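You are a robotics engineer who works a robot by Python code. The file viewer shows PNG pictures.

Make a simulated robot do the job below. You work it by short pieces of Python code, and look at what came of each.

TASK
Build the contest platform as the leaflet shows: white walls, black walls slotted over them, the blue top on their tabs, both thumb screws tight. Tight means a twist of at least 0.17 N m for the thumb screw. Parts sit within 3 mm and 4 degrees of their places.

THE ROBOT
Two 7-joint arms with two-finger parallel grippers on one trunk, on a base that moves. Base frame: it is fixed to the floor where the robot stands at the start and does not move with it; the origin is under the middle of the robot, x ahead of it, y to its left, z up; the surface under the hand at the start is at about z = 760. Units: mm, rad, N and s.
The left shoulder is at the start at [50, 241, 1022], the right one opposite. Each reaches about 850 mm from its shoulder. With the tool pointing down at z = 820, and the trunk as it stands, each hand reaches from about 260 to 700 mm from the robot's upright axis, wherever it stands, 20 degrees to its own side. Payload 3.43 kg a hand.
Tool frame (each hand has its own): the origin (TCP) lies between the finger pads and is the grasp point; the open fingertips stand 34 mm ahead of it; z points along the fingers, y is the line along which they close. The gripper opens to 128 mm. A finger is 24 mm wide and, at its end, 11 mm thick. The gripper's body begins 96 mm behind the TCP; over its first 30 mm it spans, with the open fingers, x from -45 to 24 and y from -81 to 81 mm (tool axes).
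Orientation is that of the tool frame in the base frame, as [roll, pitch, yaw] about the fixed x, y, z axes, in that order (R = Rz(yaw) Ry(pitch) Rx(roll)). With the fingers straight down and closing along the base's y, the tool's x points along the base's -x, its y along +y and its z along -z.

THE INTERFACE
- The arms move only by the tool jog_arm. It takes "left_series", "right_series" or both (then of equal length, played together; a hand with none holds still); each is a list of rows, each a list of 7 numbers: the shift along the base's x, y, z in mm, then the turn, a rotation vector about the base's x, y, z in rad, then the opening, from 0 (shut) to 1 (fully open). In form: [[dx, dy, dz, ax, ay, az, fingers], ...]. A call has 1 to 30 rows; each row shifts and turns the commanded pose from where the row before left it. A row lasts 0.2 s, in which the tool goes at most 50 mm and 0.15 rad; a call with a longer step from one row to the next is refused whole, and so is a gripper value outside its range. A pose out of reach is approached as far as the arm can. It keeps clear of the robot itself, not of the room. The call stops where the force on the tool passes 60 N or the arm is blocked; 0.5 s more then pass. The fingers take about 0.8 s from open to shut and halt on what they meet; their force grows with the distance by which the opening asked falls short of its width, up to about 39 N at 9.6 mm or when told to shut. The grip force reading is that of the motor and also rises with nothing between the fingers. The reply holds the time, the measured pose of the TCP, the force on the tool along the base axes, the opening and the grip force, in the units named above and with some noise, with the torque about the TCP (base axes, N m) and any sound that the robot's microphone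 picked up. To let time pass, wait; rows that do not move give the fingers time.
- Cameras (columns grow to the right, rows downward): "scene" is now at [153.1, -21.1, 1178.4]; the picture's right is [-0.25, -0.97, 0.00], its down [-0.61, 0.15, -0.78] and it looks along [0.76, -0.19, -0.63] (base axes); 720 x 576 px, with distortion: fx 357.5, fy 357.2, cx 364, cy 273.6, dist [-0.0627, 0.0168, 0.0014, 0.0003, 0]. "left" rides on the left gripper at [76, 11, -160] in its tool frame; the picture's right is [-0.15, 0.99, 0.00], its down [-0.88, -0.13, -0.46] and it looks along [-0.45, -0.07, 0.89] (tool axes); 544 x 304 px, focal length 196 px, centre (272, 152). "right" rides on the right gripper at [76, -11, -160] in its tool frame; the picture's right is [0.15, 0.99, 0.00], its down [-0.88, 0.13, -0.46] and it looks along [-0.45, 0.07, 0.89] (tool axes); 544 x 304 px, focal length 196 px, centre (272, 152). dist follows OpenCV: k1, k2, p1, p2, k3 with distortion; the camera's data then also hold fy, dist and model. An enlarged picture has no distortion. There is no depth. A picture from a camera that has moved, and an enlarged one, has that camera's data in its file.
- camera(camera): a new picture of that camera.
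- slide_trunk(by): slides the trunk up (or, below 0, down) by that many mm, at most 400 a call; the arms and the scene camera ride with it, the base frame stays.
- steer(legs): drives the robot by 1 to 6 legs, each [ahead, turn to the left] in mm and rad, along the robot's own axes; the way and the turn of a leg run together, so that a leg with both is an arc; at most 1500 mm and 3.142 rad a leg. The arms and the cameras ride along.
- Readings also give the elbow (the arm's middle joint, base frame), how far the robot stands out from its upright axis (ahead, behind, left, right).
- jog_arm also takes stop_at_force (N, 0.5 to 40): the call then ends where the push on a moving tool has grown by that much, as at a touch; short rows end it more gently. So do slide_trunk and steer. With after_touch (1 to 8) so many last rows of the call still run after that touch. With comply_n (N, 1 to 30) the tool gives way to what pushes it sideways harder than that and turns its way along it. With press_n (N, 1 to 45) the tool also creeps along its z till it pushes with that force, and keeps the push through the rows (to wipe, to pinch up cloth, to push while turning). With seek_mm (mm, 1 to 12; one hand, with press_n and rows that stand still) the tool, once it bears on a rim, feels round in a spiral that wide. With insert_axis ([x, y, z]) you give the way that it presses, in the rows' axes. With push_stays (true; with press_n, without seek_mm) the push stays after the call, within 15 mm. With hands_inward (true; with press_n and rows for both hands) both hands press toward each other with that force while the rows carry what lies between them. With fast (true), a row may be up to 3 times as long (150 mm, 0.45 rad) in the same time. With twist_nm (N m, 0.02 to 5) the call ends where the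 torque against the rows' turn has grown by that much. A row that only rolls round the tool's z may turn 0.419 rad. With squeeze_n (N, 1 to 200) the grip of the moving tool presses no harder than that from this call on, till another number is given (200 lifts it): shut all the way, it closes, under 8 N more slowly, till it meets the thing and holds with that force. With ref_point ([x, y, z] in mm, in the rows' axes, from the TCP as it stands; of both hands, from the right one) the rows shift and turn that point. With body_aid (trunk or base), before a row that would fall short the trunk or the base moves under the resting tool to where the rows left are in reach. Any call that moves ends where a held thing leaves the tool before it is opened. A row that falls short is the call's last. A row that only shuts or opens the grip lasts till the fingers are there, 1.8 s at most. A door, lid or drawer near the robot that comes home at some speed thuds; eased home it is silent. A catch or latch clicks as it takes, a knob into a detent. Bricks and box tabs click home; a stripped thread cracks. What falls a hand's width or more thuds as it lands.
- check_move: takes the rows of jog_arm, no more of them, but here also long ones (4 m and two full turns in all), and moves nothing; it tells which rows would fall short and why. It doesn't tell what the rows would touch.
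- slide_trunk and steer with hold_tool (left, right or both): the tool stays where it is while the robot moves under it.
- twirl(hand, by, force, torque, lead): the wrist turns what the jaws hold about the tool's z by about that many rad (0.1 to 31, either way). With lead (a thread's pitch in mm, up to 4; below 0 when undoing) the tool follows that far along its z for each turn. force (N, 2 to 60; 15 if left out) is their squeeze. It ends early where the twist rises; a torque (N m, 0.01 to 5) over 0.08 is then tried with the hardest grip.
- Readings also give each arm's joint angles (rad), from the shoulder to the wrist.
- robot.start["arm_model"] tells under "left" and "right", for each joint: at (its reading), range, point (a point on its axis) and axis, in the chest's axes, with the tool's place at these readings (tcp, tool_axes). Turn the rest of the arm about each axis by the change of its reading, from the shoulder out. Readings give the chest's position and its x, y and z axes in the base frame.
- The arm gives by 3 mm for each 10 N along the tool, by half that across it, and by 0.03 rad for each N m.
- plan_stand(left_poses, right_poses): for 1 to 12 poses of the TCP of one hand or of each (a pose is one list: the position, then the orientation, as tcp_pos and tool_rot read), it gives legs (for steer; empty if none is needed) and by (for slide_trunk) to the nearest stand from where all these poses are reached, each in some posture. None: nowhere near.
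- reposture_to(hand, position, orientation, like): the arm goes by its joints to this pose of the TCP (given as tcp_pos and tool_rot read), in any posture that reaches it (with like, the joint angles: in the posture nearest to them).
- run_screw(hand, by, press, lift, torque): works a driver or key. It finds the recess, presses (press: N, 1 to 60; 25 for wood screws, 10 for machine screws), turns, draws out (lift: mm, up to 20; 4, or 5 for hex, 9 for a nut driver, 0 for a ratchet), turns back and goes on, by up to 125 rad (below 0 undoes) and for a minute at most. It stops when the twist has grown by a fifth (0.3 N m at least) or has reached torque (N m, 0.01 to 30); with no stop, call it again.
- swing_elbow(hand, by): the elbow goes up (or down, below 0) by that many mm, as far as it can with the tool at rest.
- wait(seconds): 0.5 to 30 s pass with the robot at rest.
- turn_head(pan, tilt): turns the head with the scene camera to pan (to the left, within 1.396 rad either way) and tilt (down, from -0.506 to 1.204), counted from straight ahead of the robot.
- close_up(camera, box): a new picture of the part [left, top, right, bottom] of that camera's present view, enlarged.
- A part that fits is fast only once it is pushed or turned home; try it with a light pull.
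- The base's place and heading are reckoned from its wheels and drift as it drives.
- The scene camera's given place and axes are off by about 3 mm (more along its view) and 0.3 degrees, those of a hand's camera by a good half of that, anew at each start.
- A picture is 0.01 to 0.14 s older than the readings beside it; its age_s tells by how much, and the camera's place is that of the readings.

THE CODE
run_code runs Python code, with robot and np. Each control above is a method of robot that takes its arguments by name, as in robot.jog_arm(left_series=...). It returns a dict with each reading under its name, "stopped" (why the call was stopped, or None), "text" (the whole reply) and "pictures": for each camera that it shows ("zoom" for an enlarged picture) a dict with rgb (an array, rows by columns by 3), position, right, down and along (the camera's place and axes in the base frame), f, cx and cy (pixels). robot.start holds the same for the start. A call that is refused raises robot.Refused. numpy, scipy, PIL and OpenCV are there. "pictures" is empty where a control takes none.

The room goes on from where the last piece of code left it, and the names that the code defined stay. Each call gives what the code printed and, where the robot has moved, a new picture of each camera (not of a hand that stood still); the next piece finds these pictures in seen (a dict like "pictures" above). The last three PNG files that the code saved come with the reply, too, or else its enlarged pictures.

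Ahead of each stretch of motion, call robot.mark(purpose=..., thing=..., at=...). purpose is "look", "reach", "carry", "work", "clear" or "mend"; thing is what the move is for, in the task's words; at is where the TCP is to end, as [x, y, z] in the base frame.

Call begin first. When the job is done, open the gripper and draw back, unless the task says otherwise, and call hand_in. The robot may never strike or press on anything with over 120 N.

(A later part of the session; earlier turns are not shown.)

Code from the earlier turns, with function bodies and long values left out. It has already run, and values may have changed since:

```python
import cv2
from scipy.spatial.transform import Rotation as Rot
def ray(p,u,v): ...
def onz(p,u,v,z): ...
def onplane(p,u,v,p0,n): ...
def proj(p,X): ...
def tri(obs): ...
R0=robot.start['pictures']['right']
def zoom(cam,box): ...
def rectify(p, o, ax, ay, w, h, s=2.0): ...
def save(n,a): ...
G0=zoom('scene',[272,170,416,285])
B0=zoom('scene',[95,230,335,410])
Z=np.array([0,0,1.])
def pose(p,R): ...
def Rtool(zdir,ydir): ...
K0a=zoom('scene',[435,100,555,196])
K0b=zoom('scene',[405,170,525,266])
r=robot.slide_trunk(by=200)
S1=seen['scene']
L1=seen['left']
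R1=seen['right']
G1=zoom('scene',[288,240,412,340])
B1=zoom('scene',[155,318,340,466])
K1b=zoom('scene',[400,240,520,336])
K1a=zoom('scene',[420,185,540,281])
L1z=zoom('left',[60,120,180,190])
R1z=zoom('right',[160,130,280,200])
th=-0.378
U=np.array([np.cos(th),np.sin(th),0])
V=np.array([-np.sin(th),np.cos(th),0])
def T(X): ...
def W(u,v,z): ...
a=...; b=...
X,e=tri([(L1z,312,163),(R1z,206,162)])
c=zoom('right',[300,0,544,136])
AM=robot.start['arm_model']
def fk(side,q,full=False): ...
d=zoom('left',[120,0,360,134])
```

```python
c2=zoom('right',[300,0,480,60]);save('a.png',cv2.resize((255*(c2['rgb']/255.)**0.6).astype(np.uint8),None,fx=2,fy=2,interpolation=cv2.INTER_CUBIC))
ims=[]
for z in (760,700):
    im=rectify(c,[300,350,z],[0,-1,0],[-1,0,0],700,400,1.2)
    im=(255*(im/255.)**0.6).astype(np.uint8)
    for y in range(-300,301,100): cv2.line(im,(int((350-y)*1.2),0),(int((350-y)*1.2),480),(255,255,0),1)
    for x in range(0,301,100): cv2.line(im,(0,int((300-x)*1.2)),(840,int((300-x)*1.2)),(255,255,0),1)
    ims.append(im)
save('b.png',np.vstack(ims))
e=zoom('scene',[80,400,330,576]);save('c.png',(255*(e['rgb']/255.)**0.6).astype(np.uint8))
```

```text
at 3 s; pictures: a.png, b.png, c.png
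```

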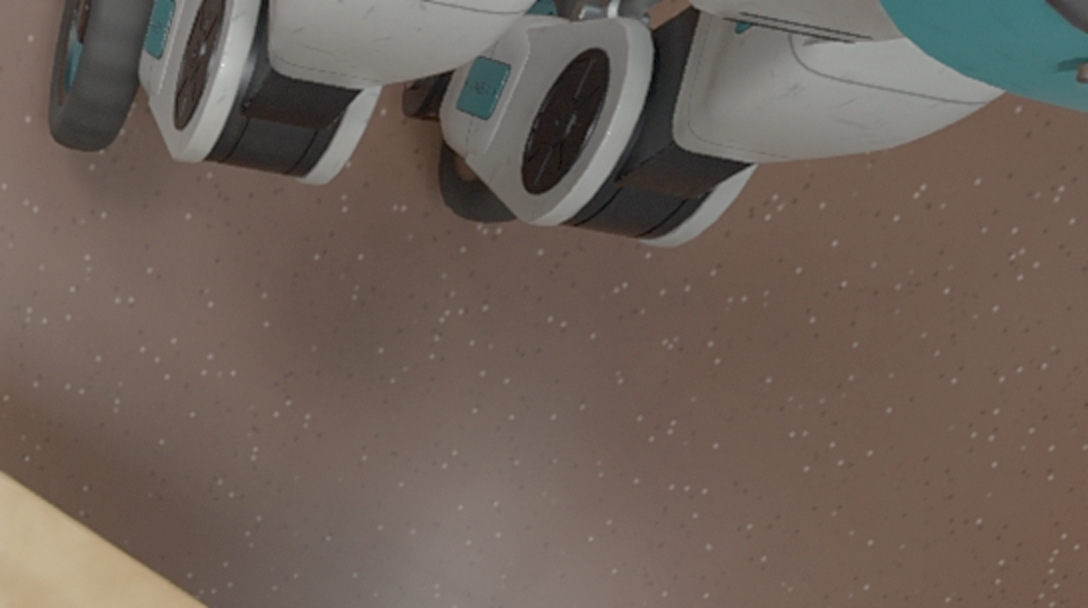

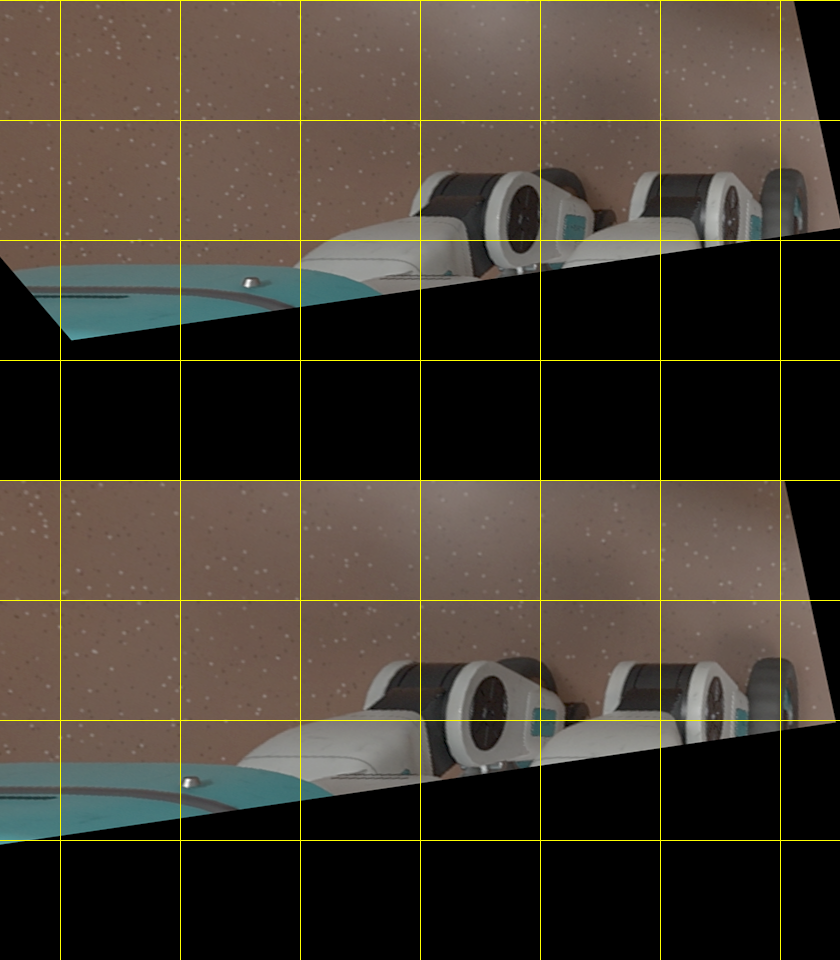

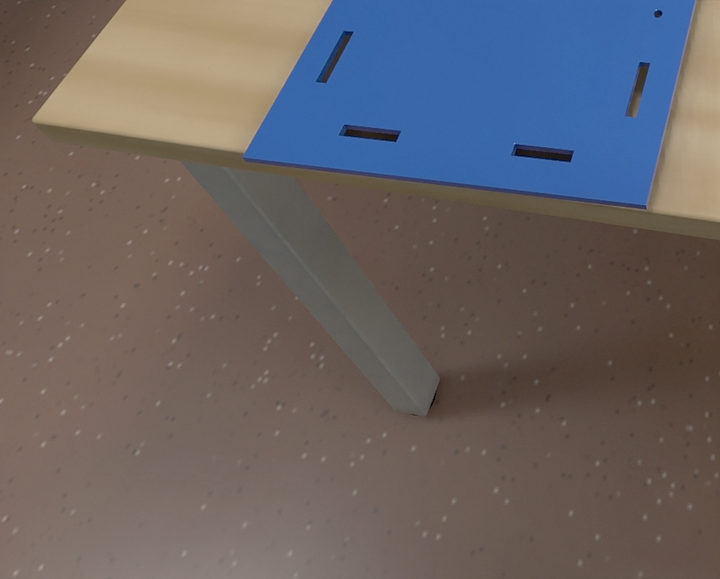

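```python
last=r
def Rm(e): return Rot.from_euler('xyz',e).as_matrix()
def Rv(v): return Rot.from_rotvec(v).as_matrix()
def vR(R): return Rot.from_matrix(R).as_rotvec()
def cur(side='left'): return np.array(last[side+'_tcp_pos']),Rm(last[side+'_tool_rot'])
def longrows(P,R,wps,g=0.3):
    rows=[]
    for p,Rn in wps:
        rows.append([*map(float,p-P),*map(float,vR(Rn@R.T)),g]);P,R=p,Rn
    return rows
def teststand(u0,v0,hd,wps):
    Rb=Rv([0,0,th+hd]);o=W(u0,v0,0)
    w=[(Rb.T@(p-o),Rb.T@R) for p,R in wps]
    return robot.check_move(left_series=longrows(*cur(),w))['text']
Rw=Rtool(-Z,V);Rb1=Rtool(-Z,U);Rb2=Rtool(-Z,-U)
st=(206,-168,-0.68)
print(teststand(*st,[(W(868,-95,1040),Rw),(W(868,-95,930),Rw),(W(868,-95,1150),Rw),(W(848,260,1150),Rw),(W(848,260,920),Rw),(W(848,260,1030),Rw),(W(861,-211,1030),Rw),(W(861,-211,930),Rw),(W(861,-211,1150),Rw),(W(848,54,1150),Rw),(W(848,54,920),Rw)]))
for Rb_ in (Rb1,Rb2):
    print(teststand(*st,[(W(871,-37,1040),Rw),(W(871,-37,930),Rw),(W(871,-37,1150),Rw),(W(951,157,1135),Rb_),(W(951,157,920),Rb_),(W(951,157,1030),Rb_),(W(863,-153,1030),Rw),(W(863,-153,1150),Rw),(W(745,157,1135),Rb_),(W(745,157,920),Rb_)]))
print(teststand(*st,[(W(821,-312,1100),Rw),(W(821,-312,820),Rw),(W(821,-312,1100),Rw),(W(848,260,1100),Rw),(W(848,260,1000),Rw),(W(820,-381,1100),Rw),(W(820,-381,820),Rw)]))
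for s in (1,-1):
    Rt=Rtool(U,s*Z)
    print(teststand(*st,[(W(745,157,1030),Rb1 if s>0 else Rb2),(W(500,330,1000),Rtool(U-Z,s*(Z+U))),(W(330,295,793),Rt),(W(372,295,793),Rt),(W(450,295,1000),Rt),(W(705,157,1000),Rt),(W(705,157,961),Rt)]))
```

```text
left hand would fall short: row 4, 5 (row 4: joint 1, 3, 6 at its end (1 is at the shoulder); short by 158.0 mm and 0.0 rad; another posture of the arm reaches the last pose; with body_aid the robot looks for a place from which the rows are in reach)
left hand would fall short: row 9, 10 (row 9: joint 1, 6 at its end (1 is at the shoulder); short by 144.0 mm and 0.681 rad; another posture of the arm reaches the last pose; with body_aid the robot looks for a place from which the rows are in reach)
left hand would fall short: row 9, 10 (row 9: joint 1, 6 at its end (1 is at the shoulder); short by 144.0 mm and 0.681 rad; another posture of the arm reaches the last pose; with body_aid the robot looks for a place from which the rows are in reach)
every row is in reach
left hand would fall short: row 2, 3, 4, 5, 6, 7 (row 2: joint 2, 6 at its end (1 is at the shoulder); short by 193.0 mm and 0.506 rad; another posture of the arm reaches the last pose; with body_aid the robot looks for a place from which the rows are in reach)
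left hand would fall short: row 2, 3, 4, 5, 6, 7 (row 2: joint 2 at its end (1 is at the shoulder); short by 201.0 mm and 0.524 rad; another posture of the arm reaches the last pose; with body_aid the robot looks for a place from which the rows are in reach)
at 3 s; pictures: scene
```

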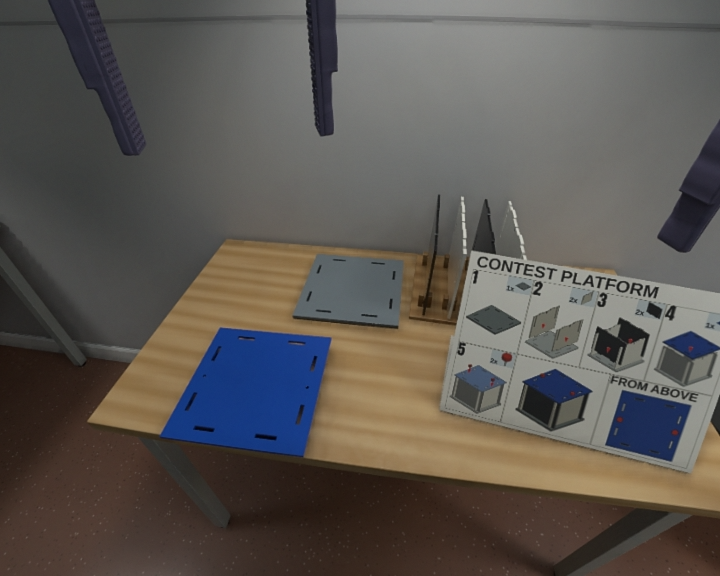

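```python
def short(t): 
    return 'ok' if 'every row' in t else t[27:130]
def seqs(st):
    out=[]
    zg=925;zl=zg+205
    out.append(teststand(*st,[(W(868,-95,1030),Rw),(W(868,-95,zg),Rw),(W(868,-95,zl),Rw),(W(860,0,zl),Rw),(W(848,260,950),Rw),(W(848,260,zg-10),Rw),(W(848,260,1030),Rw),(W(861,-211,1030),Rw),(W(861,-211,zg),Rw),(W(861,-211,zl),Rw),(W(848,54,zl),Rw),(W(848,54,zg-10),Rw)]))
    for Rb_ in (Rb1,Rb2):
        out.append(teststand(*st,[(W(871,-37,1040),Rw),(W(871,-37,zg),Rw),(W(871,-37,zl),Rw),(W(951,157,zl-10),Rb_),(W(951,157,zg-10),Rb_),(W(951,157,1030),Rb_),(W(863,-153,1030),Rw),(W(863,-153,zl),Rw),(W(745,157,zl-10),Rb_),(W(745,157,zg-10),Rb_)]))
    out.append(teststand(*st,[(W(821,-312,1100),Rw),(W(821,-312,820),Rw),(W(821,-312,1050),Rw),(W(848,260,1050),Rw),(W(848,260,1000),Rw),(W(820,-381,1050),Rw),(W(820,-381,820),Rw)]))
    for s in (1,-1):
        Rt=Rtool(U,s*Z)
        out.append(teststand(*st,[(W(745,157,1030),Rb1 if s>0 else Rb2),(W(500,330,900),Rtool(U-Z,s*(Z+U))),(W(330,295,793),Rt),(W(372,295,793),Rt),(W(600,230,900),Rt),(W(705,157,990),Rt),(W(705,157,961),Rt)]))
    print(st)
    for o in out: print('   ',short(o))
for st in [(206,-168,-0.68),(222,-185,-0.53),(235,-205,-0.44),(245,-130,-0.35),(262,-140,-0.25)]: seqs(st)
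```

```text
(206, -168, -0.68)
    ok
    ok
     row 9 (row 9: joint 6 at its end (1 is at the shoulder); short by 141.0 mm and 0.663 rad; another post
    ok
     row 2, 3, 4, 5, 6 (row 2: joint 2 at its end (1 is at the shoulder); short by 221.0 mm and 0.541 rad; 
     row 2, 3, 4, 5, 6 (row 2: joint 2 at its end (1 is at the shoulder); short by 224.0 mm and 0.541 rad; 
(222, -185, -0.53)
    ok
    ok
    ok
    ok
     row 2, 3, 4, 5, 6, 7 (row 2: joint 2 at its end (1 is at the shoulder); short by 182.0 mm and 0.436 ra
     row 2, 3, 6 (row 2: joint 2 at its end (1 is at the shoulder); short by 186.0 mm and 0.436 rad; anothe
(235, -205, -0.44)
    ok
    ok
    ok
    ok
     row 2, 3, 4, 5, 6, 7 (row 2: joint 2 at its end (1 is at the shoulder); short by 115.0 mm and 0.279 ra
     row 2, 3, 4, 5, 6, 7 (row 2: joint 2 at its end (1 is at the shoulder); short by 115.0 mm and 0.279 ra
(245, -130, -0.35)
    ok
    ok
    ok
     row 2, 6, 7 (row 2: the arm would meet the robot's body; short by 13.0 mm and 0.0 rad; no clear postur
     row 2, 3, 4, 5, 6, 7 (row 2: joint 4 at its end (1 is at the shoulder); short by 150.0 mm and 0.367 ra
     row 2, 3, 4, 5, 6, 7 (row 2: joint 2, 4, 7 at its end (1 is at the shoulder); short by 78.0 mm and 0.1
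(262, -140, -0.25)
    ok
    ok
    ok
     row 2, 6, 7 (row 2: the arm would meet the robot's body; short by 43.0 mm and 0.0 rad; no clear postur
     row 2, 3, 4, 5, 6, 7 (row 2: joint 4 at its end (1 is at the shoulder); short by 148.0 mm and 0.349 ra
     row 2, 3, 4, 5, 6, 7 (row 2: joint 2 at its end (1 is at the shoulder); short by 54.0 mm and 0.122 rad
at 3 s; pictures: scene
```

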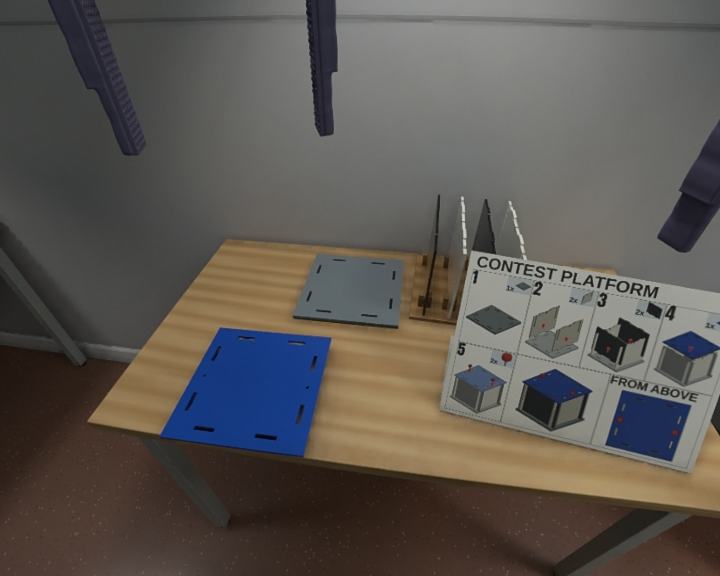

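```python
LIM=np.array(AM['left']['range'])
def jac(side,q):
    P,R,pts,axs=fk(side,q,True)
    return P,R,np.vstack([np.cross(axs,P-pts).T/300.,axs.T]),pts
def ik(side,P,R,q0,n=60,center=0.05):
    q=np.array(q0,float);mid=LIM.mean(1);half=(LIM[:,1]-LIM[:,0])/2
    for i in range(n):
        p,r_,J,pts=jac(side,q)
        e=np.r_[(P-p)/300.,vR(R@r_.T)]
        Ji=J.T@np.linalg.inv(J@J.T+1e-4*np.eye(6))
        dq=Ji@e-(np.eye(7)-Ji@J)@(center*((q-mid)/half)**7*(i<n-5))
        m=np.abs(dq).max()
        if m>0.4:dq*=0.4/m
        q=np.clip(q+dq,LIM[:,0],LIM[:,1])
    p,r_,J,pts=jac(side,q)
    return q,np.linalg.norm(P-p)+100*np.linalg.norm(vR(R@r_.T)),pts
def tochest(st,p,R,zc=1222):
    Rb=Rv([0,0,th+st[2]]);o=W(st[0],st[1],zc);return Rb.T@(p-o),Rb.T@R
def margin(q): return min((q-LIM[:,0]).min(),(LIM[:,1]-q).min())
rng=np.random.default_rng(0)
st=(222,-180,-0.53)
for s in (1,-1):
    Rt=Rtool(U,s*Z)
    path=[W(340,295,793),W(372,295,793),W(400,295,850),W(480,270,920),W(560,230,990),W(640,190,1000),W(705,157,990),W(705,157,961)]
    found=[]
    for k in range(25):
        q,e,pts=ik('left',*tochest(st,path[0],Rt),rng.uniform(LIM[:,0],LIM[:,1]),n=50,center=0.2)
        if e<1 and not any(np.abs(q-f).max()<0.6 for f in found):
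            found.append(q);print('s',s)
            for p in path:
                q,e,pts=ik('left',*tochest(st,p,Rt),q,n=30,center=0.2)
                print('   ',q.round(2),round(e,1),round(margin(q),2),T(Rv([0,0,th+st[2]])@pts[3]+W(st[0],st[1],1222)).round())
```

```text
s 1
    [-0.79 -0.13  1.41  0.65 -0.58  1.8  -0.77] 0.0 0.21 [ 189.   96. 1002.]
    [-0.77 -0.17  1.39  0.81 -0.57  1.68 -0.73] 0.0 0.23 [186.  82. 999.]
    [-0.77 -0.33  1.52  1.22 -0.65  1.52 -0.51] 0.0 0.07 [ 166.   38. 1007.]
    [-0.64 -0.4   1.65  1.73 -0.82  1.3  -0.2 ] 30.9 0.0 [182.   4. 988.]
    [-0.35 -0.4   1.86  2.13 -1.15  1.24  0.18] 38.5 0.0 [244. -33. 949.]
    [ 0.06 -0.4   1.94  2.28 -1.55  1.36  0.31] 6.2 0.0 [345. -93. 929.]
    [ 0.42 -0.38  1.97  2.28 -1.84  1.47  0.2 ] 0.0 0.02 [ 435. -139.  950.]
    [ 0.49 -0.36  2.06  2.19 -1.85  1.54  0.08] 0.0 0.04 [ 454. -143.  956.]
s 1
    [-0.7  -0.13  1.71  0.64  2.3  -1.86  2.45] 0.0 0.14 [203.  87. 986.]
    [-0.65 -0.17  1.71  0.81  2.29 -1.76  2.51] 0.0 0.23 [207.  69. 978.]
    [-0.66 -0.32  1.7   1.22  2.34 -1.6   2.71] 0.0 0.08 [185.  28. 987.]
    [-0.79 -0.4   1.47  1.72  2.46 -1.21  2.83] 29.2 0.0 [ 157.   18. 1014.]
    [-1.03 -0.4   1.16  2.13  2.61 -0.76  2.82] 17.3 0.0 [ 121.   38. 1066.]
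    [-1.02 -0.28  0.97  2.28  2.56 -0.4   2.8 ] 0.0 0.12 [ 134.   69. 1054.]
    [-0.92 -0.1   0.81  2.28  2.55 -0.13  2.72] 0.0 0.23 [ 174.  110. 1023.]
    [-0.85 -0.14  0.8   2.19  2.51 -0.22  2.69] 0.0 0.26 [ 180.   89. 1007.]
s 1
    [-0.92 -0.08  0.99  0.65 -0.2   1.75 -0.9 ] 0.0 0.24 [ 176.  117. 1024.]
    [-0.87 -0.14  1.13  0.81 -0.34  1.63 -0.83] 0.0 0.26 [ 174.   98. 1017.]
    [-0.86 -0.32  1.36  1.22 -0.51  1.47 -0.58] 0.0 0.08 [ 153.   50. 1024.]
    [-0.81 -0.4   1.44  1.73 -0.65  1.19 -0.33] 27.8 0.0 [ 153.   21. 1019.]
    [-0.86 -0.4   1.34  2.13 -0.75  0.86 -0.13] 40.6 0.0 [ 146.   24. 1027.]
    [-0.88 -0.36  1.09  2.28 -0.9   0.51 -0.06] 0.0 0.04 [ 148.   34. 1026.]
    [-0.82 -0.18  0.88  2.28 -1.12  0.24  0.06] 0.0 0.22 [ 179.   78. 1003.]
    [-0.76 -0.22  0.88  2.19 -0.99  0.31 -0.14] 0.0 0.18 [186.  59. 992.]
s -1
    [-0.87 -0.11  1.16  0.65 -0.35  1.76  2.3 ] 0.0 0.24 [ 180.  107. 1015.]
    [-0.88 -0.14  1.13  0.81 -0.33  1.63  2.31] 0.0 0.26 [ 174.   98. 1017.]
    [-0.98 -0.28  1.16  1.22 -0.34  1.43  2.45] 0.0 0.12 [ 140.   68. 1046.]
    [-1.09 -0.38  1.09  1.72 -0.31  1.07  2.55] 0.0 0.02 [ 116.   48. 1077.]
    [-1.15 -0.38  1.03  2.13 -0.32  0.7   2.63] 5.0 0.0 [ 108.   51. 1093.]
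    [-1.14 -0.19  0.87  2.28 -0.15  0.34  2.41] 0.0 0.01 [ 128.  103. 1083.]
    [-0.97 -0.04  0.77  2.28  0.03  0.11  2.13] 0.0 0.18 [ 173.  128. 1035.]
    [-0.94 -0.05  0.72  2.19  0.1   0.18  2.01] 0.0 0.21 [ 178.  124. 1027.]
s -1
    [-1.05  0.28 -0.25  0.65 -2.18 -1.9  -1.28] 0.0 0.1 [ 211.  198. 1057.]
    [-1.09  0.36 -0.31  0.81 -2.1  -1.84 -1.37] 0.0 0.06 [ 224.  220. 1070.]
    [-1.15  0.72 -0.72  1.22 -1.71 -2.01 -1.6 ] 21.8 0.0 [ 301.  280. 1110.]
    [-1.15  1.15 -0.9   1.73 -1.53 -2.01 -1.81] 66.7 0.0 [ 421.  304. 1154.]
    [-0.76  1.53 -1.49  2.12 -1.41 -2.01 -1.9 ] 128.6 0.0 [ 524.  280. 1196.]
    [-0.01  1.74 -1.88  2.28 -1.27 -2.01 -1.95] 15.9 0.0 [ 538.  272. 1256.]
    [ 0.19  1.76 -1.77  2.28 -1.14 -1.81 -2.04] 0.0 0.19 [ 533.  274. 1259.]
    [ 0.14  1.66 -1.73  2.19 -1.12 -1.84 -2.04] 0.0 0.17 [ 540.  273. 1229.]
s -1
    [-0.68 -0.13  1.76  0.64  2.25 -1.88 -0.68] 0.0 0.13 [207.  86. 983.]
    [-0.62 -0.17  1.78  0.81  2.23 -1.79 -0.61] 0.0 0.22 [213.  67. 973.]
    [-0.55 -0.3   1.91  1.22  2.18 -1.69 -0.35] 0.0 0.1 [210.  22. 967.]
    [-0.3  -0.36  2.09  1.72  2.01 -1.58 -0.01] 0.0 0.04 [256. -30. 942.]
    [-0.04 -0.35  2.17  2.13  1.8  -1.55  0.28] 0.0 0.05 [323. -64. 925.]
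    [ 0.24 -0.34  2.09  2.28  1.52 -1.55  0.3 ] 0.0 0.06 [ 395. -102.  930.]
    [ 0.5  -0.35  2.04  2.28  1.27 -1.55  0.18] 0.0 0.05 [ 457. -142.  956.]
    [ 0.51 -0.35  2.08  2.19  1.28 -1.56  0.07] 0.0 0.06 [ 461. -144.  958.]
s -1
    [-1.06  0.23 -0.09  0.65  0.82  1.86  1.9 ] 0.0 0.09 [ 202.  190. 1057.]
    [-1.11  0.19  0.11  0.81  0.64  1.7   1.9 ] 0.0 0.04 [ 191.  188. 1069.]
    [-1.15 -0.16  0.81  1.22  0.01  1.39  2.23] 3.0 0.0 [ 131.  111. 1084.]
    [-1.11 -0.37  1.07  1.72 -0.28  1.06  2.53] 0.0 0.03 [ 114.   52. 1081.]
    [-1.15 -0.38  1.03  2.13 -0.32  0.7   2.63] 5.0 0.0 [ 108.   51. 1093.]
    [-1.14 -0.19  0.87  2.28 -0.15  0.34  2.41] 0.0 0.01 [ 128.  103. 1083.]
    [-0.97 -0.04  0.77  2.28  0.03  0.11  2.13] 0.0 0.18 [ 173.  128. 1035.]
    [-0.94 -0.05  0.72  2.19  0.1   0.18  2.01] 0.0 0.21 [ 178.  124. 1027.]
at 3 s; pictures: none, as the robot has not moved
```

```python
robot.mark(purpose='reach',thing='white wall',at=[float(x) for x in W(868,-95,1030)])
last=robot.steer(legs=[[0,-0.909]]);print(last['stopped'],last['robot x, y, heading'])
last=robot.turn_head(pan=0.87,tilt=0.72);print(last['text'])
```

```text
None [3.7, -1.8, -0.901]
time_s: 7.7
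left_tcp_pos: [281.1, -339.5, 1323.2]
left_tool_rot: [-3.141, 0.002, 2.242]
left_contact_force: [-0.2, 0.5, 0.0]
left_ft_torque: [0.01, 0.0, 0.02]
left_gripper_width: 128.0
left_finger_force: 0.0
left_joint angles: [2.265, 0.023, -1.532, 0.909, 2.128, -2.012, 1.028]
left_elbow: [358.8, -82.5, 1422.8]
right_tcp_pos: [-110.6, -496.5, 1250.3]
right_tool_rot: [-3.14, 0.0, 2.242]
right_contact_force: [-0.3, 0.9, -0.3]
right_ft_torque: [0.02, -0.02, 0.0]
right_gripper_width: 128.2
right_finger_force: 0.1
right_joint angles: [-0.007, 2.037, 0.56, 1.813, -0.946, 1.925, -2.644]
right_elbow: [-362.2, -369.2, 1368.0]
trunk travel left (down, up): [-393.0, 8.0]
robot x, y, heading: [3.7, -1.8, -0.901]
stands out: [487.0, 280.0, 295.0, 584.0]
chest position: [0.4, -0.3, 1222.0]
chest axes: [[0.622, -0.783, 0.0], [0.783, 0.622, 0.0], [0.0, 0.0, 1.0]]
head pan, tilt: [0.869, 0.721]
at 8 s; pictures: scene, right, left
```

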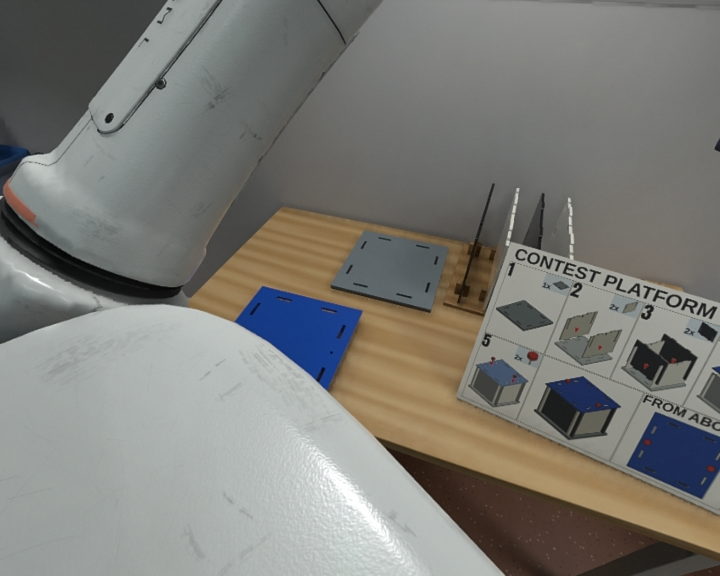

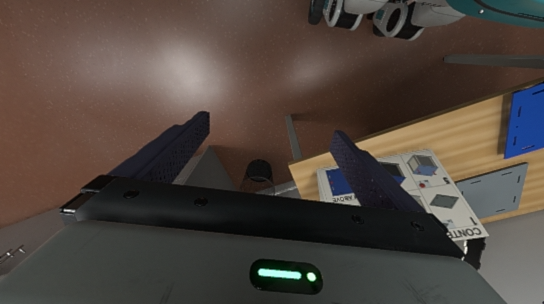

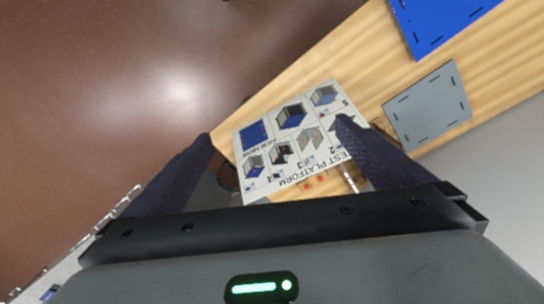

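```python
from scipy.optimize import least_squares
from scipy.ndimage import map_coordinates, gaussian_filter
S2=seen['scene'];L2=seen['left'];R2=seen['right']
print({a:b for a,b in S2.items() if a!='rgb'},T(S2['position']))
def edgepts(p,segs,w=6,step=6,minresp=1.0,sig=1.0):
    # segs: list of (A,B); returns list of (seg index, u, v, response)
    if '_g' not in p or p['_g'][0]!=sig: p['_g']=(sig,[gaussian_filter(p['rgb'][...,k].astype(float),sig) for k in range(3)])
    out=[];H,Wd=p['rgb'].shape[:2]
    for i,(A,B) in enumerate(segs):
        a,b=proj(p,[A,B]);L=np.linalg.norm(b-a)
        if L<5: continue
        t=(b-a)/L;n=np.array([-t[1],t[0]]);m=max(1,int((L-6)/step))
        for s in (np.arange(m)+.5)/m:
            c_=a+t*(3+s*(L-6))
            if not(w+2<c_[0]<Wd-w-2 and w+2<c_[1]<H-w-2): continue
            o=np.arange(-w-1,w+1.01,.25)
            pr=0
            for dt in (-1.5,0,1.5):
                q=c_[None]+o[:,None]*n+dt*t
                pr=pr+np.stack([map_coordinates(g,[q[:,1],q[:,0]],order=1) for g in p['_g'][1]],1)/3
            gr=np.linalg.norm(pr[6:]-pr[:-6],axis=1)/1.5;oo=o[3:-3];k=gr.argmax()
            if gr[k]<minresp or k<2 or k>len(gr)-3: continue
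            lo=k;hi=k
            while lo>0 and gr[lo-1]>.7*gr[k]:lo-=1
            while hi<len(gr)-1 and gr[hi+1]>.7*gr[k]:hi+=1
            ww=gr[lo:hi+1]-.7*gr[k];d=(oo[lo:hi+1]*ww).sum()/ww.sum()
            out.append((i,*(c_+d*n),gr[k]))
    return np.array(out).reshape(-1,4)
def segres(p,segs,E):
    if len(E)==0: return np.zeros(0)
    a=proj(p,[s[0] for s in segs]);b=proj(p,[s[1] for s in segs]);t=b-a;t/=np.linalg.norm(t,axis=1)[:,None]+1e-9
    i=E[:,0].astype(int);d=E[:,1:3]-a[i];return -d[:,0]*t[i,1]+d[:,1]*t[i,0]
def fitmodel(pics,model,x0,ws=(12,6,3,3),prior=None,minresp=1.0,verbose=True):
    x=np.array(x0,float)
    for w in ws:
        Es=[edgepts(p,model(x,p),w,minresp=minresp) for p in pics]
        def f(x):
            r_=np.concatenate([segres(p,model(x,p),E) for p,E in zip(pics,Es)])
            return r_
        wt=np.ones(len(f(x)))
        for it in range(5):
            sol=least_squares(lambda x: np.r_[f(x)*wt,prior(x) if prior else []],x,x_scale='jac');x=sol.x
            r_=f(x);s=max(0.25,1.5*np.median(np.abs(r_)));wt=1/(1+(r_/(2*s))**2)
    sd=np.sqrt(np.diag(np.linalg.pinv(sol.jac.T@sol.jac)))*s
    if verbose: print('fit',x.round(4).tolist(),'n',len(r_),'med',np.median(np.abs(r_)).round(2),'sd',sd.round(4).tolist())
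    return x
def draw(p,segs,col=(255,255,0),gam=0.7,im=None):
    if im is None: im=(255*(p['rgb']/255.)**gam).astype(np.uint8).copy()
    for A,B in segs:
        a,b=proj(p,[A,B]);cv2.line(im,tuple(int(round(v*16)) for v in a),tuple(int(round(v*16)) for v in b),col,1,cv2.LINE_AA,4)
    return im
def rect(cx,cy,hx,hy):
    c_=[(cx-hx,cy-hy),(cx+hx,cy-hy),(cx+hx,cy+hy),(cx-hx,cy+hy)];return [(c_[i],c_[(i+1)%4]) for i in range(4)]
def platesegs(h,d,c_,l,w_):
    s=rect(0,0,h,h)
    for a in (1,-1):
        for b in (1,-1): s+=rect(b*c_,a*d,l,w_)+rect(a*d,b*c_,w_,l)
    return s
def plate(x,p=None):
    R=Rv([0,0,th+x[3]]);o=W(*x[:3]);dims=x[4:] if len(x)>4 else PD
    return [(o+R@[*a,0],o+R@[*b,0]) for a,b in platesegs(*dims)]
xg=fitmodel([G0,G1],plate,[843,155,774.5,0,125,102.5,55.3,18.7,3.3])
xb=fitmodel([B0,B1],plate,[515,296,796,0.018,125,102.5,55.3,18.7,3.3])
PD=xg[4:]
G2=zoom('scene',[325,220,455,322])
xg2=fitmodel([G2],plate,xg[:4],ws=(25,12,6,3,3))
im=S2['rgb'].copy()
for dd,col in ((200,(255,255,0)),(255,(255,0,0))):
    p=dict(S2);p['position']=S2['position']+dd*np.array([0.622,-0.783,0])
    draw(p,plate(xg2),col,im=im)
save('a.png',im);save('b.png',draw(G2,plate(xg2)))
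```

```text
{'position': array([ 127.6,  -57.4, 1374.7]), 'right': array([-0.03, -1.  ,  0.  ]), 'down': array([-0.66 ,  0.02 , -0.751]), 'along': array([ 0.751, -0.023, -0.66 ]), 'f': 357.5, 'cx': 364.0, 'cy': 273.6, 'fy': 357.2, 'dist': array([-0.063,  0.017,  0.001,  0.   ,  0.   ]), 'model': 'radial', 'age_s': 0.129} [ 139.776   -6.255 1374.7  ]
fit [842.5084, 156.1675, 774.621, -0.0024, 125.614, 102.484, 55.2566, 18.6489, 3.2406] n 927 med 0.64 sd [0.1647, 0.0415, 0.1195, 0.0003, 0.0416, 0.0434, 0.101, 0.1002, 0.0348]
fit [515.6321, 293.9605, 796.7792, 0.0168, 125.7517, 102.571, 55.3274, 18.6892, 3.5515] n 925 med 0.44 sd [0.0867, 0.0638, 0.1131, 0.0002, 0.0363, 0.0365, 0.0811, 0.0801, 0.0257]
fit [831.9191, 166.3337, 773.1442, 0.0086] n 260 med 0.07 sd [0.0539, 0.0168, 0.0548, 0.0001]
at 8 s; pictures: a.png, b.png
```

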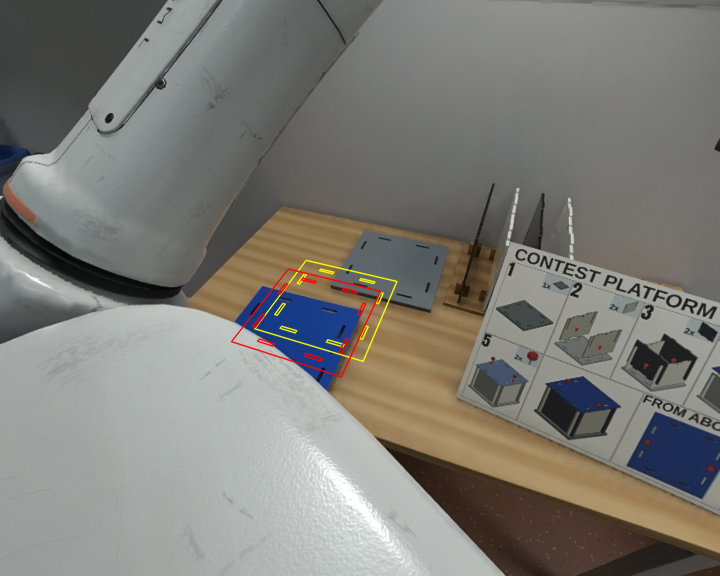

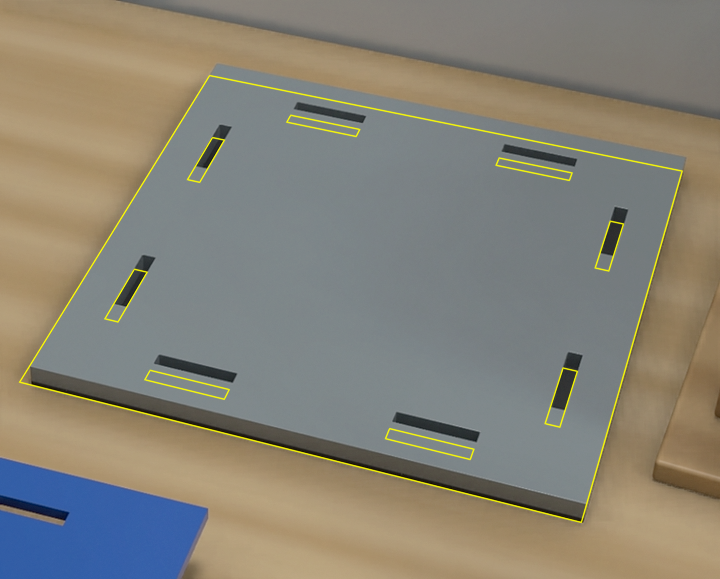

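```python
def slots(x,p=None): return plate(x)[4:]
def coarse(p,x0,rng_=24):
    g=gaussian_filter(p['rgb'].astype(float).sum(2),2);best=None
    h,d,c_,l,w_=PD
    pts=np.array([[b*c_+k*l*.8,a*d,0] for a in(1,-1) for b in(1,-1) for k in(-1,0,1)]);pts=np.vstack([pts,pts[:,[1,0,2]]])
    for da in (-.02,0,.02):
      for du in range(-rng_,rng_+1,2):
        for dv in range(-rng_,rng_+1,2):
            x=np.array(x0[:4])+[du,dv,0,da];R=Rv([0,0,th+x[3]])
            q=proj(p,W(*x[:3])+pts@R.T);q2=proj(p,W(*x[:3])+.88*pts@R.T)
            s=(map_coordinates(g,[q[:,1],q[:,0]],order=1,mode='nearest')-map_coordinates(g,[q2[:,1],q2[:,0]],order=1,mode='nearest')).sum()
            if best is None or s<best[0]:best=(s,x)
    return best[1]
for p in (G0,G1,G2):
    xg2=fitmodel([p],slots,coarse(p,xg),ws=(5,3,3));xg2=fitmodel([p],plate,xg2,ws=(3,3))
def predview(p,frm,to):
    # frm,to = (x,y,heading) of the robot
    R=Rv([0,0,to[2]-frm[2]]);q=dict(p)
    q['position']=R@(p['position']-[frm[0],frm[1],0])+[to[0],to[1],0]
    for k in('right','down','along'):q[k]=R@p[k]
    return q
im=S2['rgb'].copy()
for st,col in (((240,-117,-0.40),(255,255,0)),((252,-108,-0.30),(255,0,0))):
    o=W(st[0],st[1],0);draw(predview(S2,(0.4,-0.3,-0.901),(o[0],o[1],th+st[2])),plate(xg2),col,im=im)
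save('a.png',im)
print(T(onz(S2,372,432,760)),T(onz(S2,719,548,760)))
e=zoom('scene',[360,400,600,576]);save('b.png',e['rgb'])
for st in [(240,-117,-0.40),(252,-108,-0.30)]:
    Rb=Rv([0,0,-0.901-(th+st[2])]);o=W(st[0],st[1],0);zg=925;zl=1130
    for wps in ([(W(868,-95,1030),Rw),(W(868,-95,zg),Rw),(W(868,-95,zl),Rw),(W(860,0,zl),Rw),(W(848,260,950),Rw),(W(848,260,zg-10),Rw),(W(848,260,1030),Rw),(W(861,-211,1030),Rw),(W(861,-211,zg),Rw),(W(861,-211,zl+20),Rw),(W(848,54,zl),Rw),(W(848,54,zg-10),Rw)],[(W(871,-37,1040),Rw),(W(871,-37,zg),Rw),(W(871,-37,zl),Rw),(W(961,157,zl),Rb1),(W(951,157,zg-10),Rb1),(W(951,157,1030),Rb1),(W(863,-153,1030),Rw),(W(863,-153,zl),Rw),(W(740,157,zl-10),Rb1),(W(740,157,zg-10),Rb1)]):
        print(st,short(robot.check_move(left_series=longrows(*cur(),[(Rb@(p-o),Rb@R) for p,R in wps]))['text']))
```

```text
fit [841.8644, 156.1729, 775.1169, -0.0018] n 160 med 0.53 sd [0.3156, 0.0777, 0.1956, 0.0007]
fit [842.1868, 156.2687, 774.7713, -0.0022] n 442 med 0.54 sd [0.1706, 0.0452, 0.1092, 0.0004]
fit [843.2319, 156.0508, 773.9838, -0.0023] n 178 med 0.41 sd [0.2098, 0.0522, 0.1964, 0.0005]
fit [843.4421, 156.1021, 773.7022, -0.0024] n 484 med 0.58 sd [0.1487, 0.0406, 0.1408, 0.0004]
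fit [841.2795, 165.9914, 774.924, 0.0084] n 168 med 0.4 sd [0.2171, 0.0634, 0.1952, 0.0005]
fit [841.4906, 166.0788, 774.6558, 0.0082] n 457 med 0.5 sd [0.1419, 0.0431, 0.1294, 0.0003]
[408.858  76.407 760.   ] [ 411.66  -449.102  760.   ]
(240, -117, -0.4) ok
(240, -117, -0.4) ok
(252, -108, -0.3) ok
(252, -108, -0.3) ok
at 8 s; pictures: scene, a.png, b.png
```

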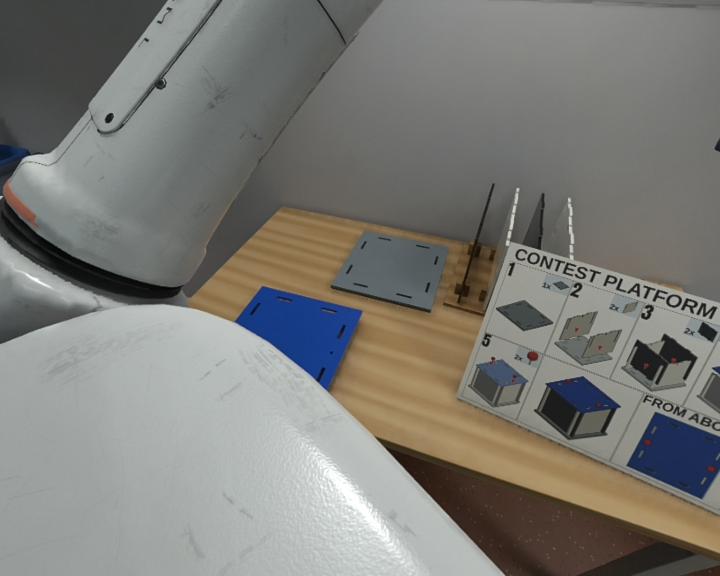

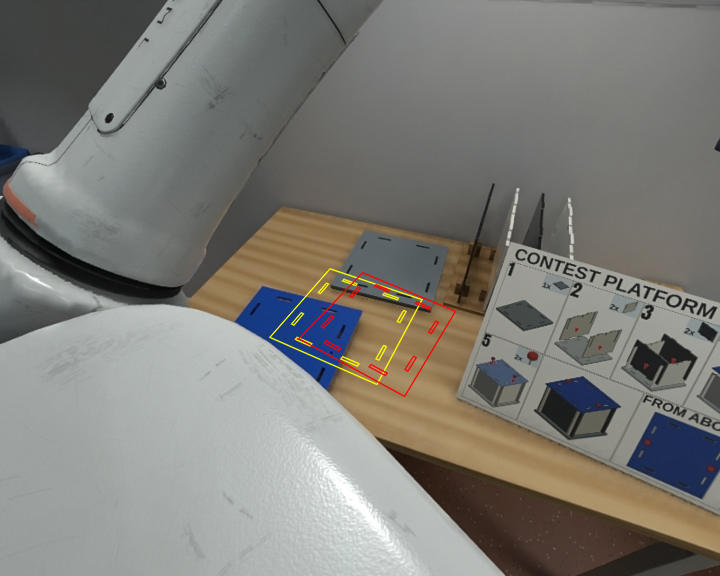

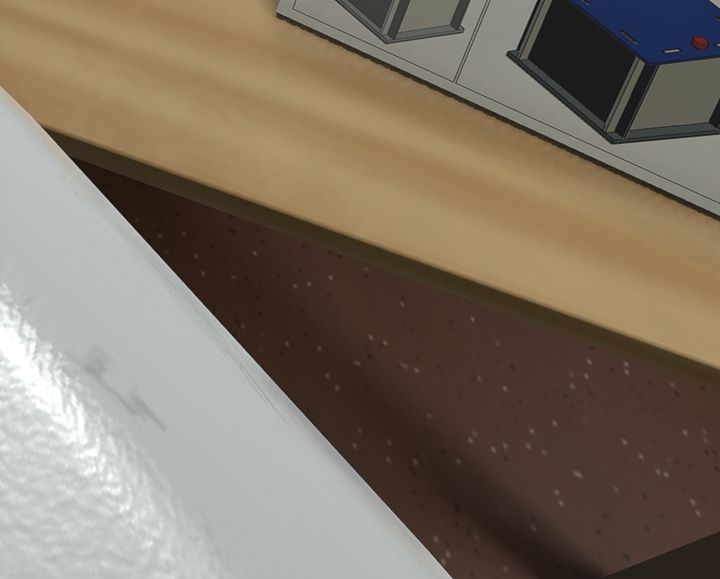

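```python
last=robot.steer(legs=[[266,0.18]]);print(last['text'])
```

```text
time_s: 11.6
left_tcp_pos: [503.0, -468.2, 1324.2]
left_tool_rot: [3.141, 0.001, 2.408]
left_contact_force: [0.2, -0.3, -0.4]
left_ft_torque: [0.02, -0.03, 0.0]
left_gripper_width: 128.0
left_finger_force: 0.0
left_joint angles: [2.265, 0.026, -1.532, 0.913, 2.128, -2.011, 1.03]
left_elbow: [537.4, -203.7, 1423.4]
right_tcp_pos: [141.5, -686.7, 1249.1]
right_tool_rot: [3.141, -0.001, 2.405]
right_contact_force: [-0.4, 0.6, 0.0]
right_ft_torque: [0.01, -0.02, -0.03]
right_gripper_width: 128.2
right_finger_force: 0.1
right_joint angles: [-0.007, 2.037, 0.56, 1.813, -0.944, 1.925, -2.644]
right_elbow: [-124.7, -605.1, 1369.5]
the trunk leant on something, up to 25 N
trunk travel left (down, up): [-393.0, 8.0]
robot x, y, heading: [174.4, -180.0, -0.738]
stands out: [487.0, 280.0, 295.0, 585.0]
chest position: [169.2, -179.9, 1222.1]
chest axes: [[0.741, -0.6715, 0.0], [0.6715, 0.741, 0.0], [0.0, 0.0, 1.0]]
head pan, tilt: [0.869, 0.721]
stops so far: 1
stopped in leg 1: the robot was blocked (trunk on something outside, left, 0.76 m up); the commanded pose is now the measured one
at 12 s; pictures: scene, right, left
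```

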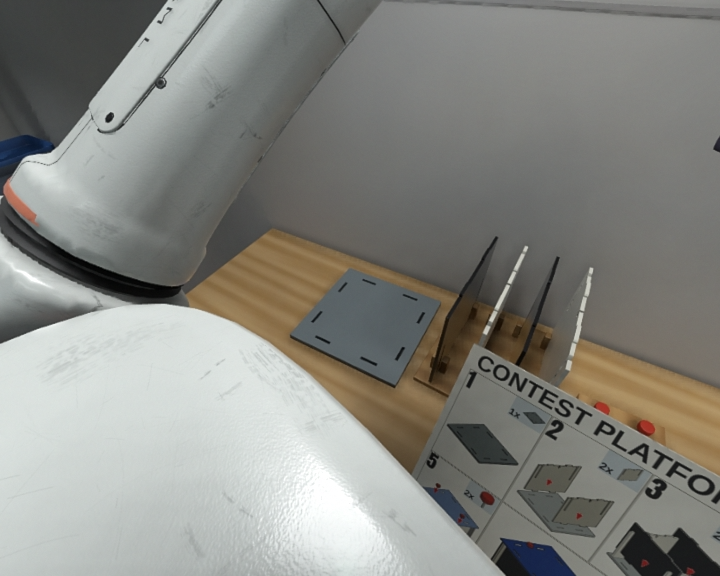

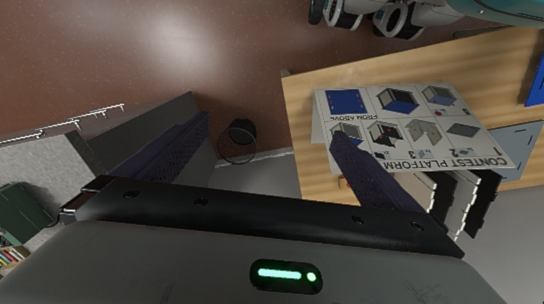

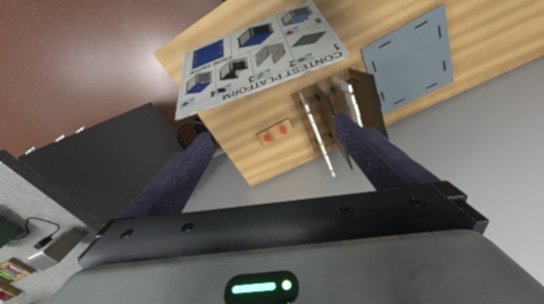

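```python
S3=seen['scene'];L3=seen['left'];R3=seen['right']
G3=zoom('scene',[285,262,447,392])
xg3=fitmodel([G3],slots,coarse(G3,xg2),ws=(5,3,3));xg3=fitmodel([G3],plate,xg3,ws=(3,3))
def plate6(x,p=None):
    R=Rv([0,0,th])@Rv([x[4],x[5],0])@Rv([0,0,x[3]]);o=W(*x[:3]);dims=np.r_[PD[0],x[6:]] if len(x)>6 else PD
    return [(o+R@[*a,0],o+R@[*b,0]) for a,b in platesegs(*dims)]
for p,x in ((G0,xg),(G1,xg),(G2,xg2),(G3,xg3)):
    fitmodel([p],plate6,np.r_[x[:4],0,0,PD[1:]],ws=(3,3))
print(T(S3['position']),T(np.array(last['chest position'])))
for z in (1085,1100,1115,1130):
    print(z,short(robot.check_move(left_series=longrows(*cur(),[(W(871,-27,1040),Rw),(W(871,-27,z+20),Rw),(W(xg3[0]+108,xg3[1],z),Rb1),(W(xg3[0]+108,xg3[1],z-200),Rb1)]))['text']))
K3a=zoom('scene',[420,228,540,324]);K3b=zoom('scene',[405,305,525,401]);K3c=zoom('scene',[470,240,650,384]);SC3=zoom('scene',[570,375,690,471])
save('a.png',np.vstack([K3a['rgb'],K3b['rgb']]));save('b.png',K3c['rgb']);save('c.png',SC3['rgb'])
```

```text
fit [834.854, 165.5173, 774.689, 0.0023] n 166 med 0.32 sd [0.1213, 0.0674, 0.1644, 0.0004]
fit [834.9656, 165.6416, 774.4777, 0.0022] n 457 med 0.4 sd [0.077, 0.0442, 0.1076, 0.0003]
fit [843.9593, 156.5028, 773.9382, -0.0034, -0.0012, -0.005, 102.5215, 55.2985, 18.6848, 3.2658] n 443 med 0.06 sd [0.0671, 0.0143, 0.0397, 0.0001, 0.0001, 0.0001, 0.0169, 0.0383, 0.0381, 0.015]
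fit [845.2478, 156.3619, 772.305, -0.0033, -0.0011, -0.0062, 102.538, 55.3127, 18.6687, 3.2976] n 486 med 0.06 sd [0.057, 0.0124, 0.0504, 0.0001, 0.0002, 0.0001, 0.0137, 0.0366, 0.0365, 0.0121]
fit [843.1818, 166.4054, 773.3037, 0.0077, -0.0003, -0.005, 102.5299, 55.3018, 18.6914, 3.3018] n 457 med 0.06 sd [0.0669, 0.0172, 0.0579, 0.0001, 0.0002, 0.0001, 0.0147, 0.037, 0.0368, 0.0129]
fit [836.2236, 166.1793, 772.886, 0.0017, 0.0005, -0.0062, 102.5307, 55.29, 18.6796, 3.2875] n 457 med 0.04 sd [0.0518, 0.0268, 0.0682, 0.0001, 0.0002, 0.0002, 0.014, 0.0371, 0.0369, 0.0122]
[ 362.929  -86.998 1374.7  ] [ 223.65  -104.755 1222.1  ]
1085 ok
1100 ok
1115 ok
1130 ok
at 12 s; pictures: scene, a.png, b.png, c.png
```

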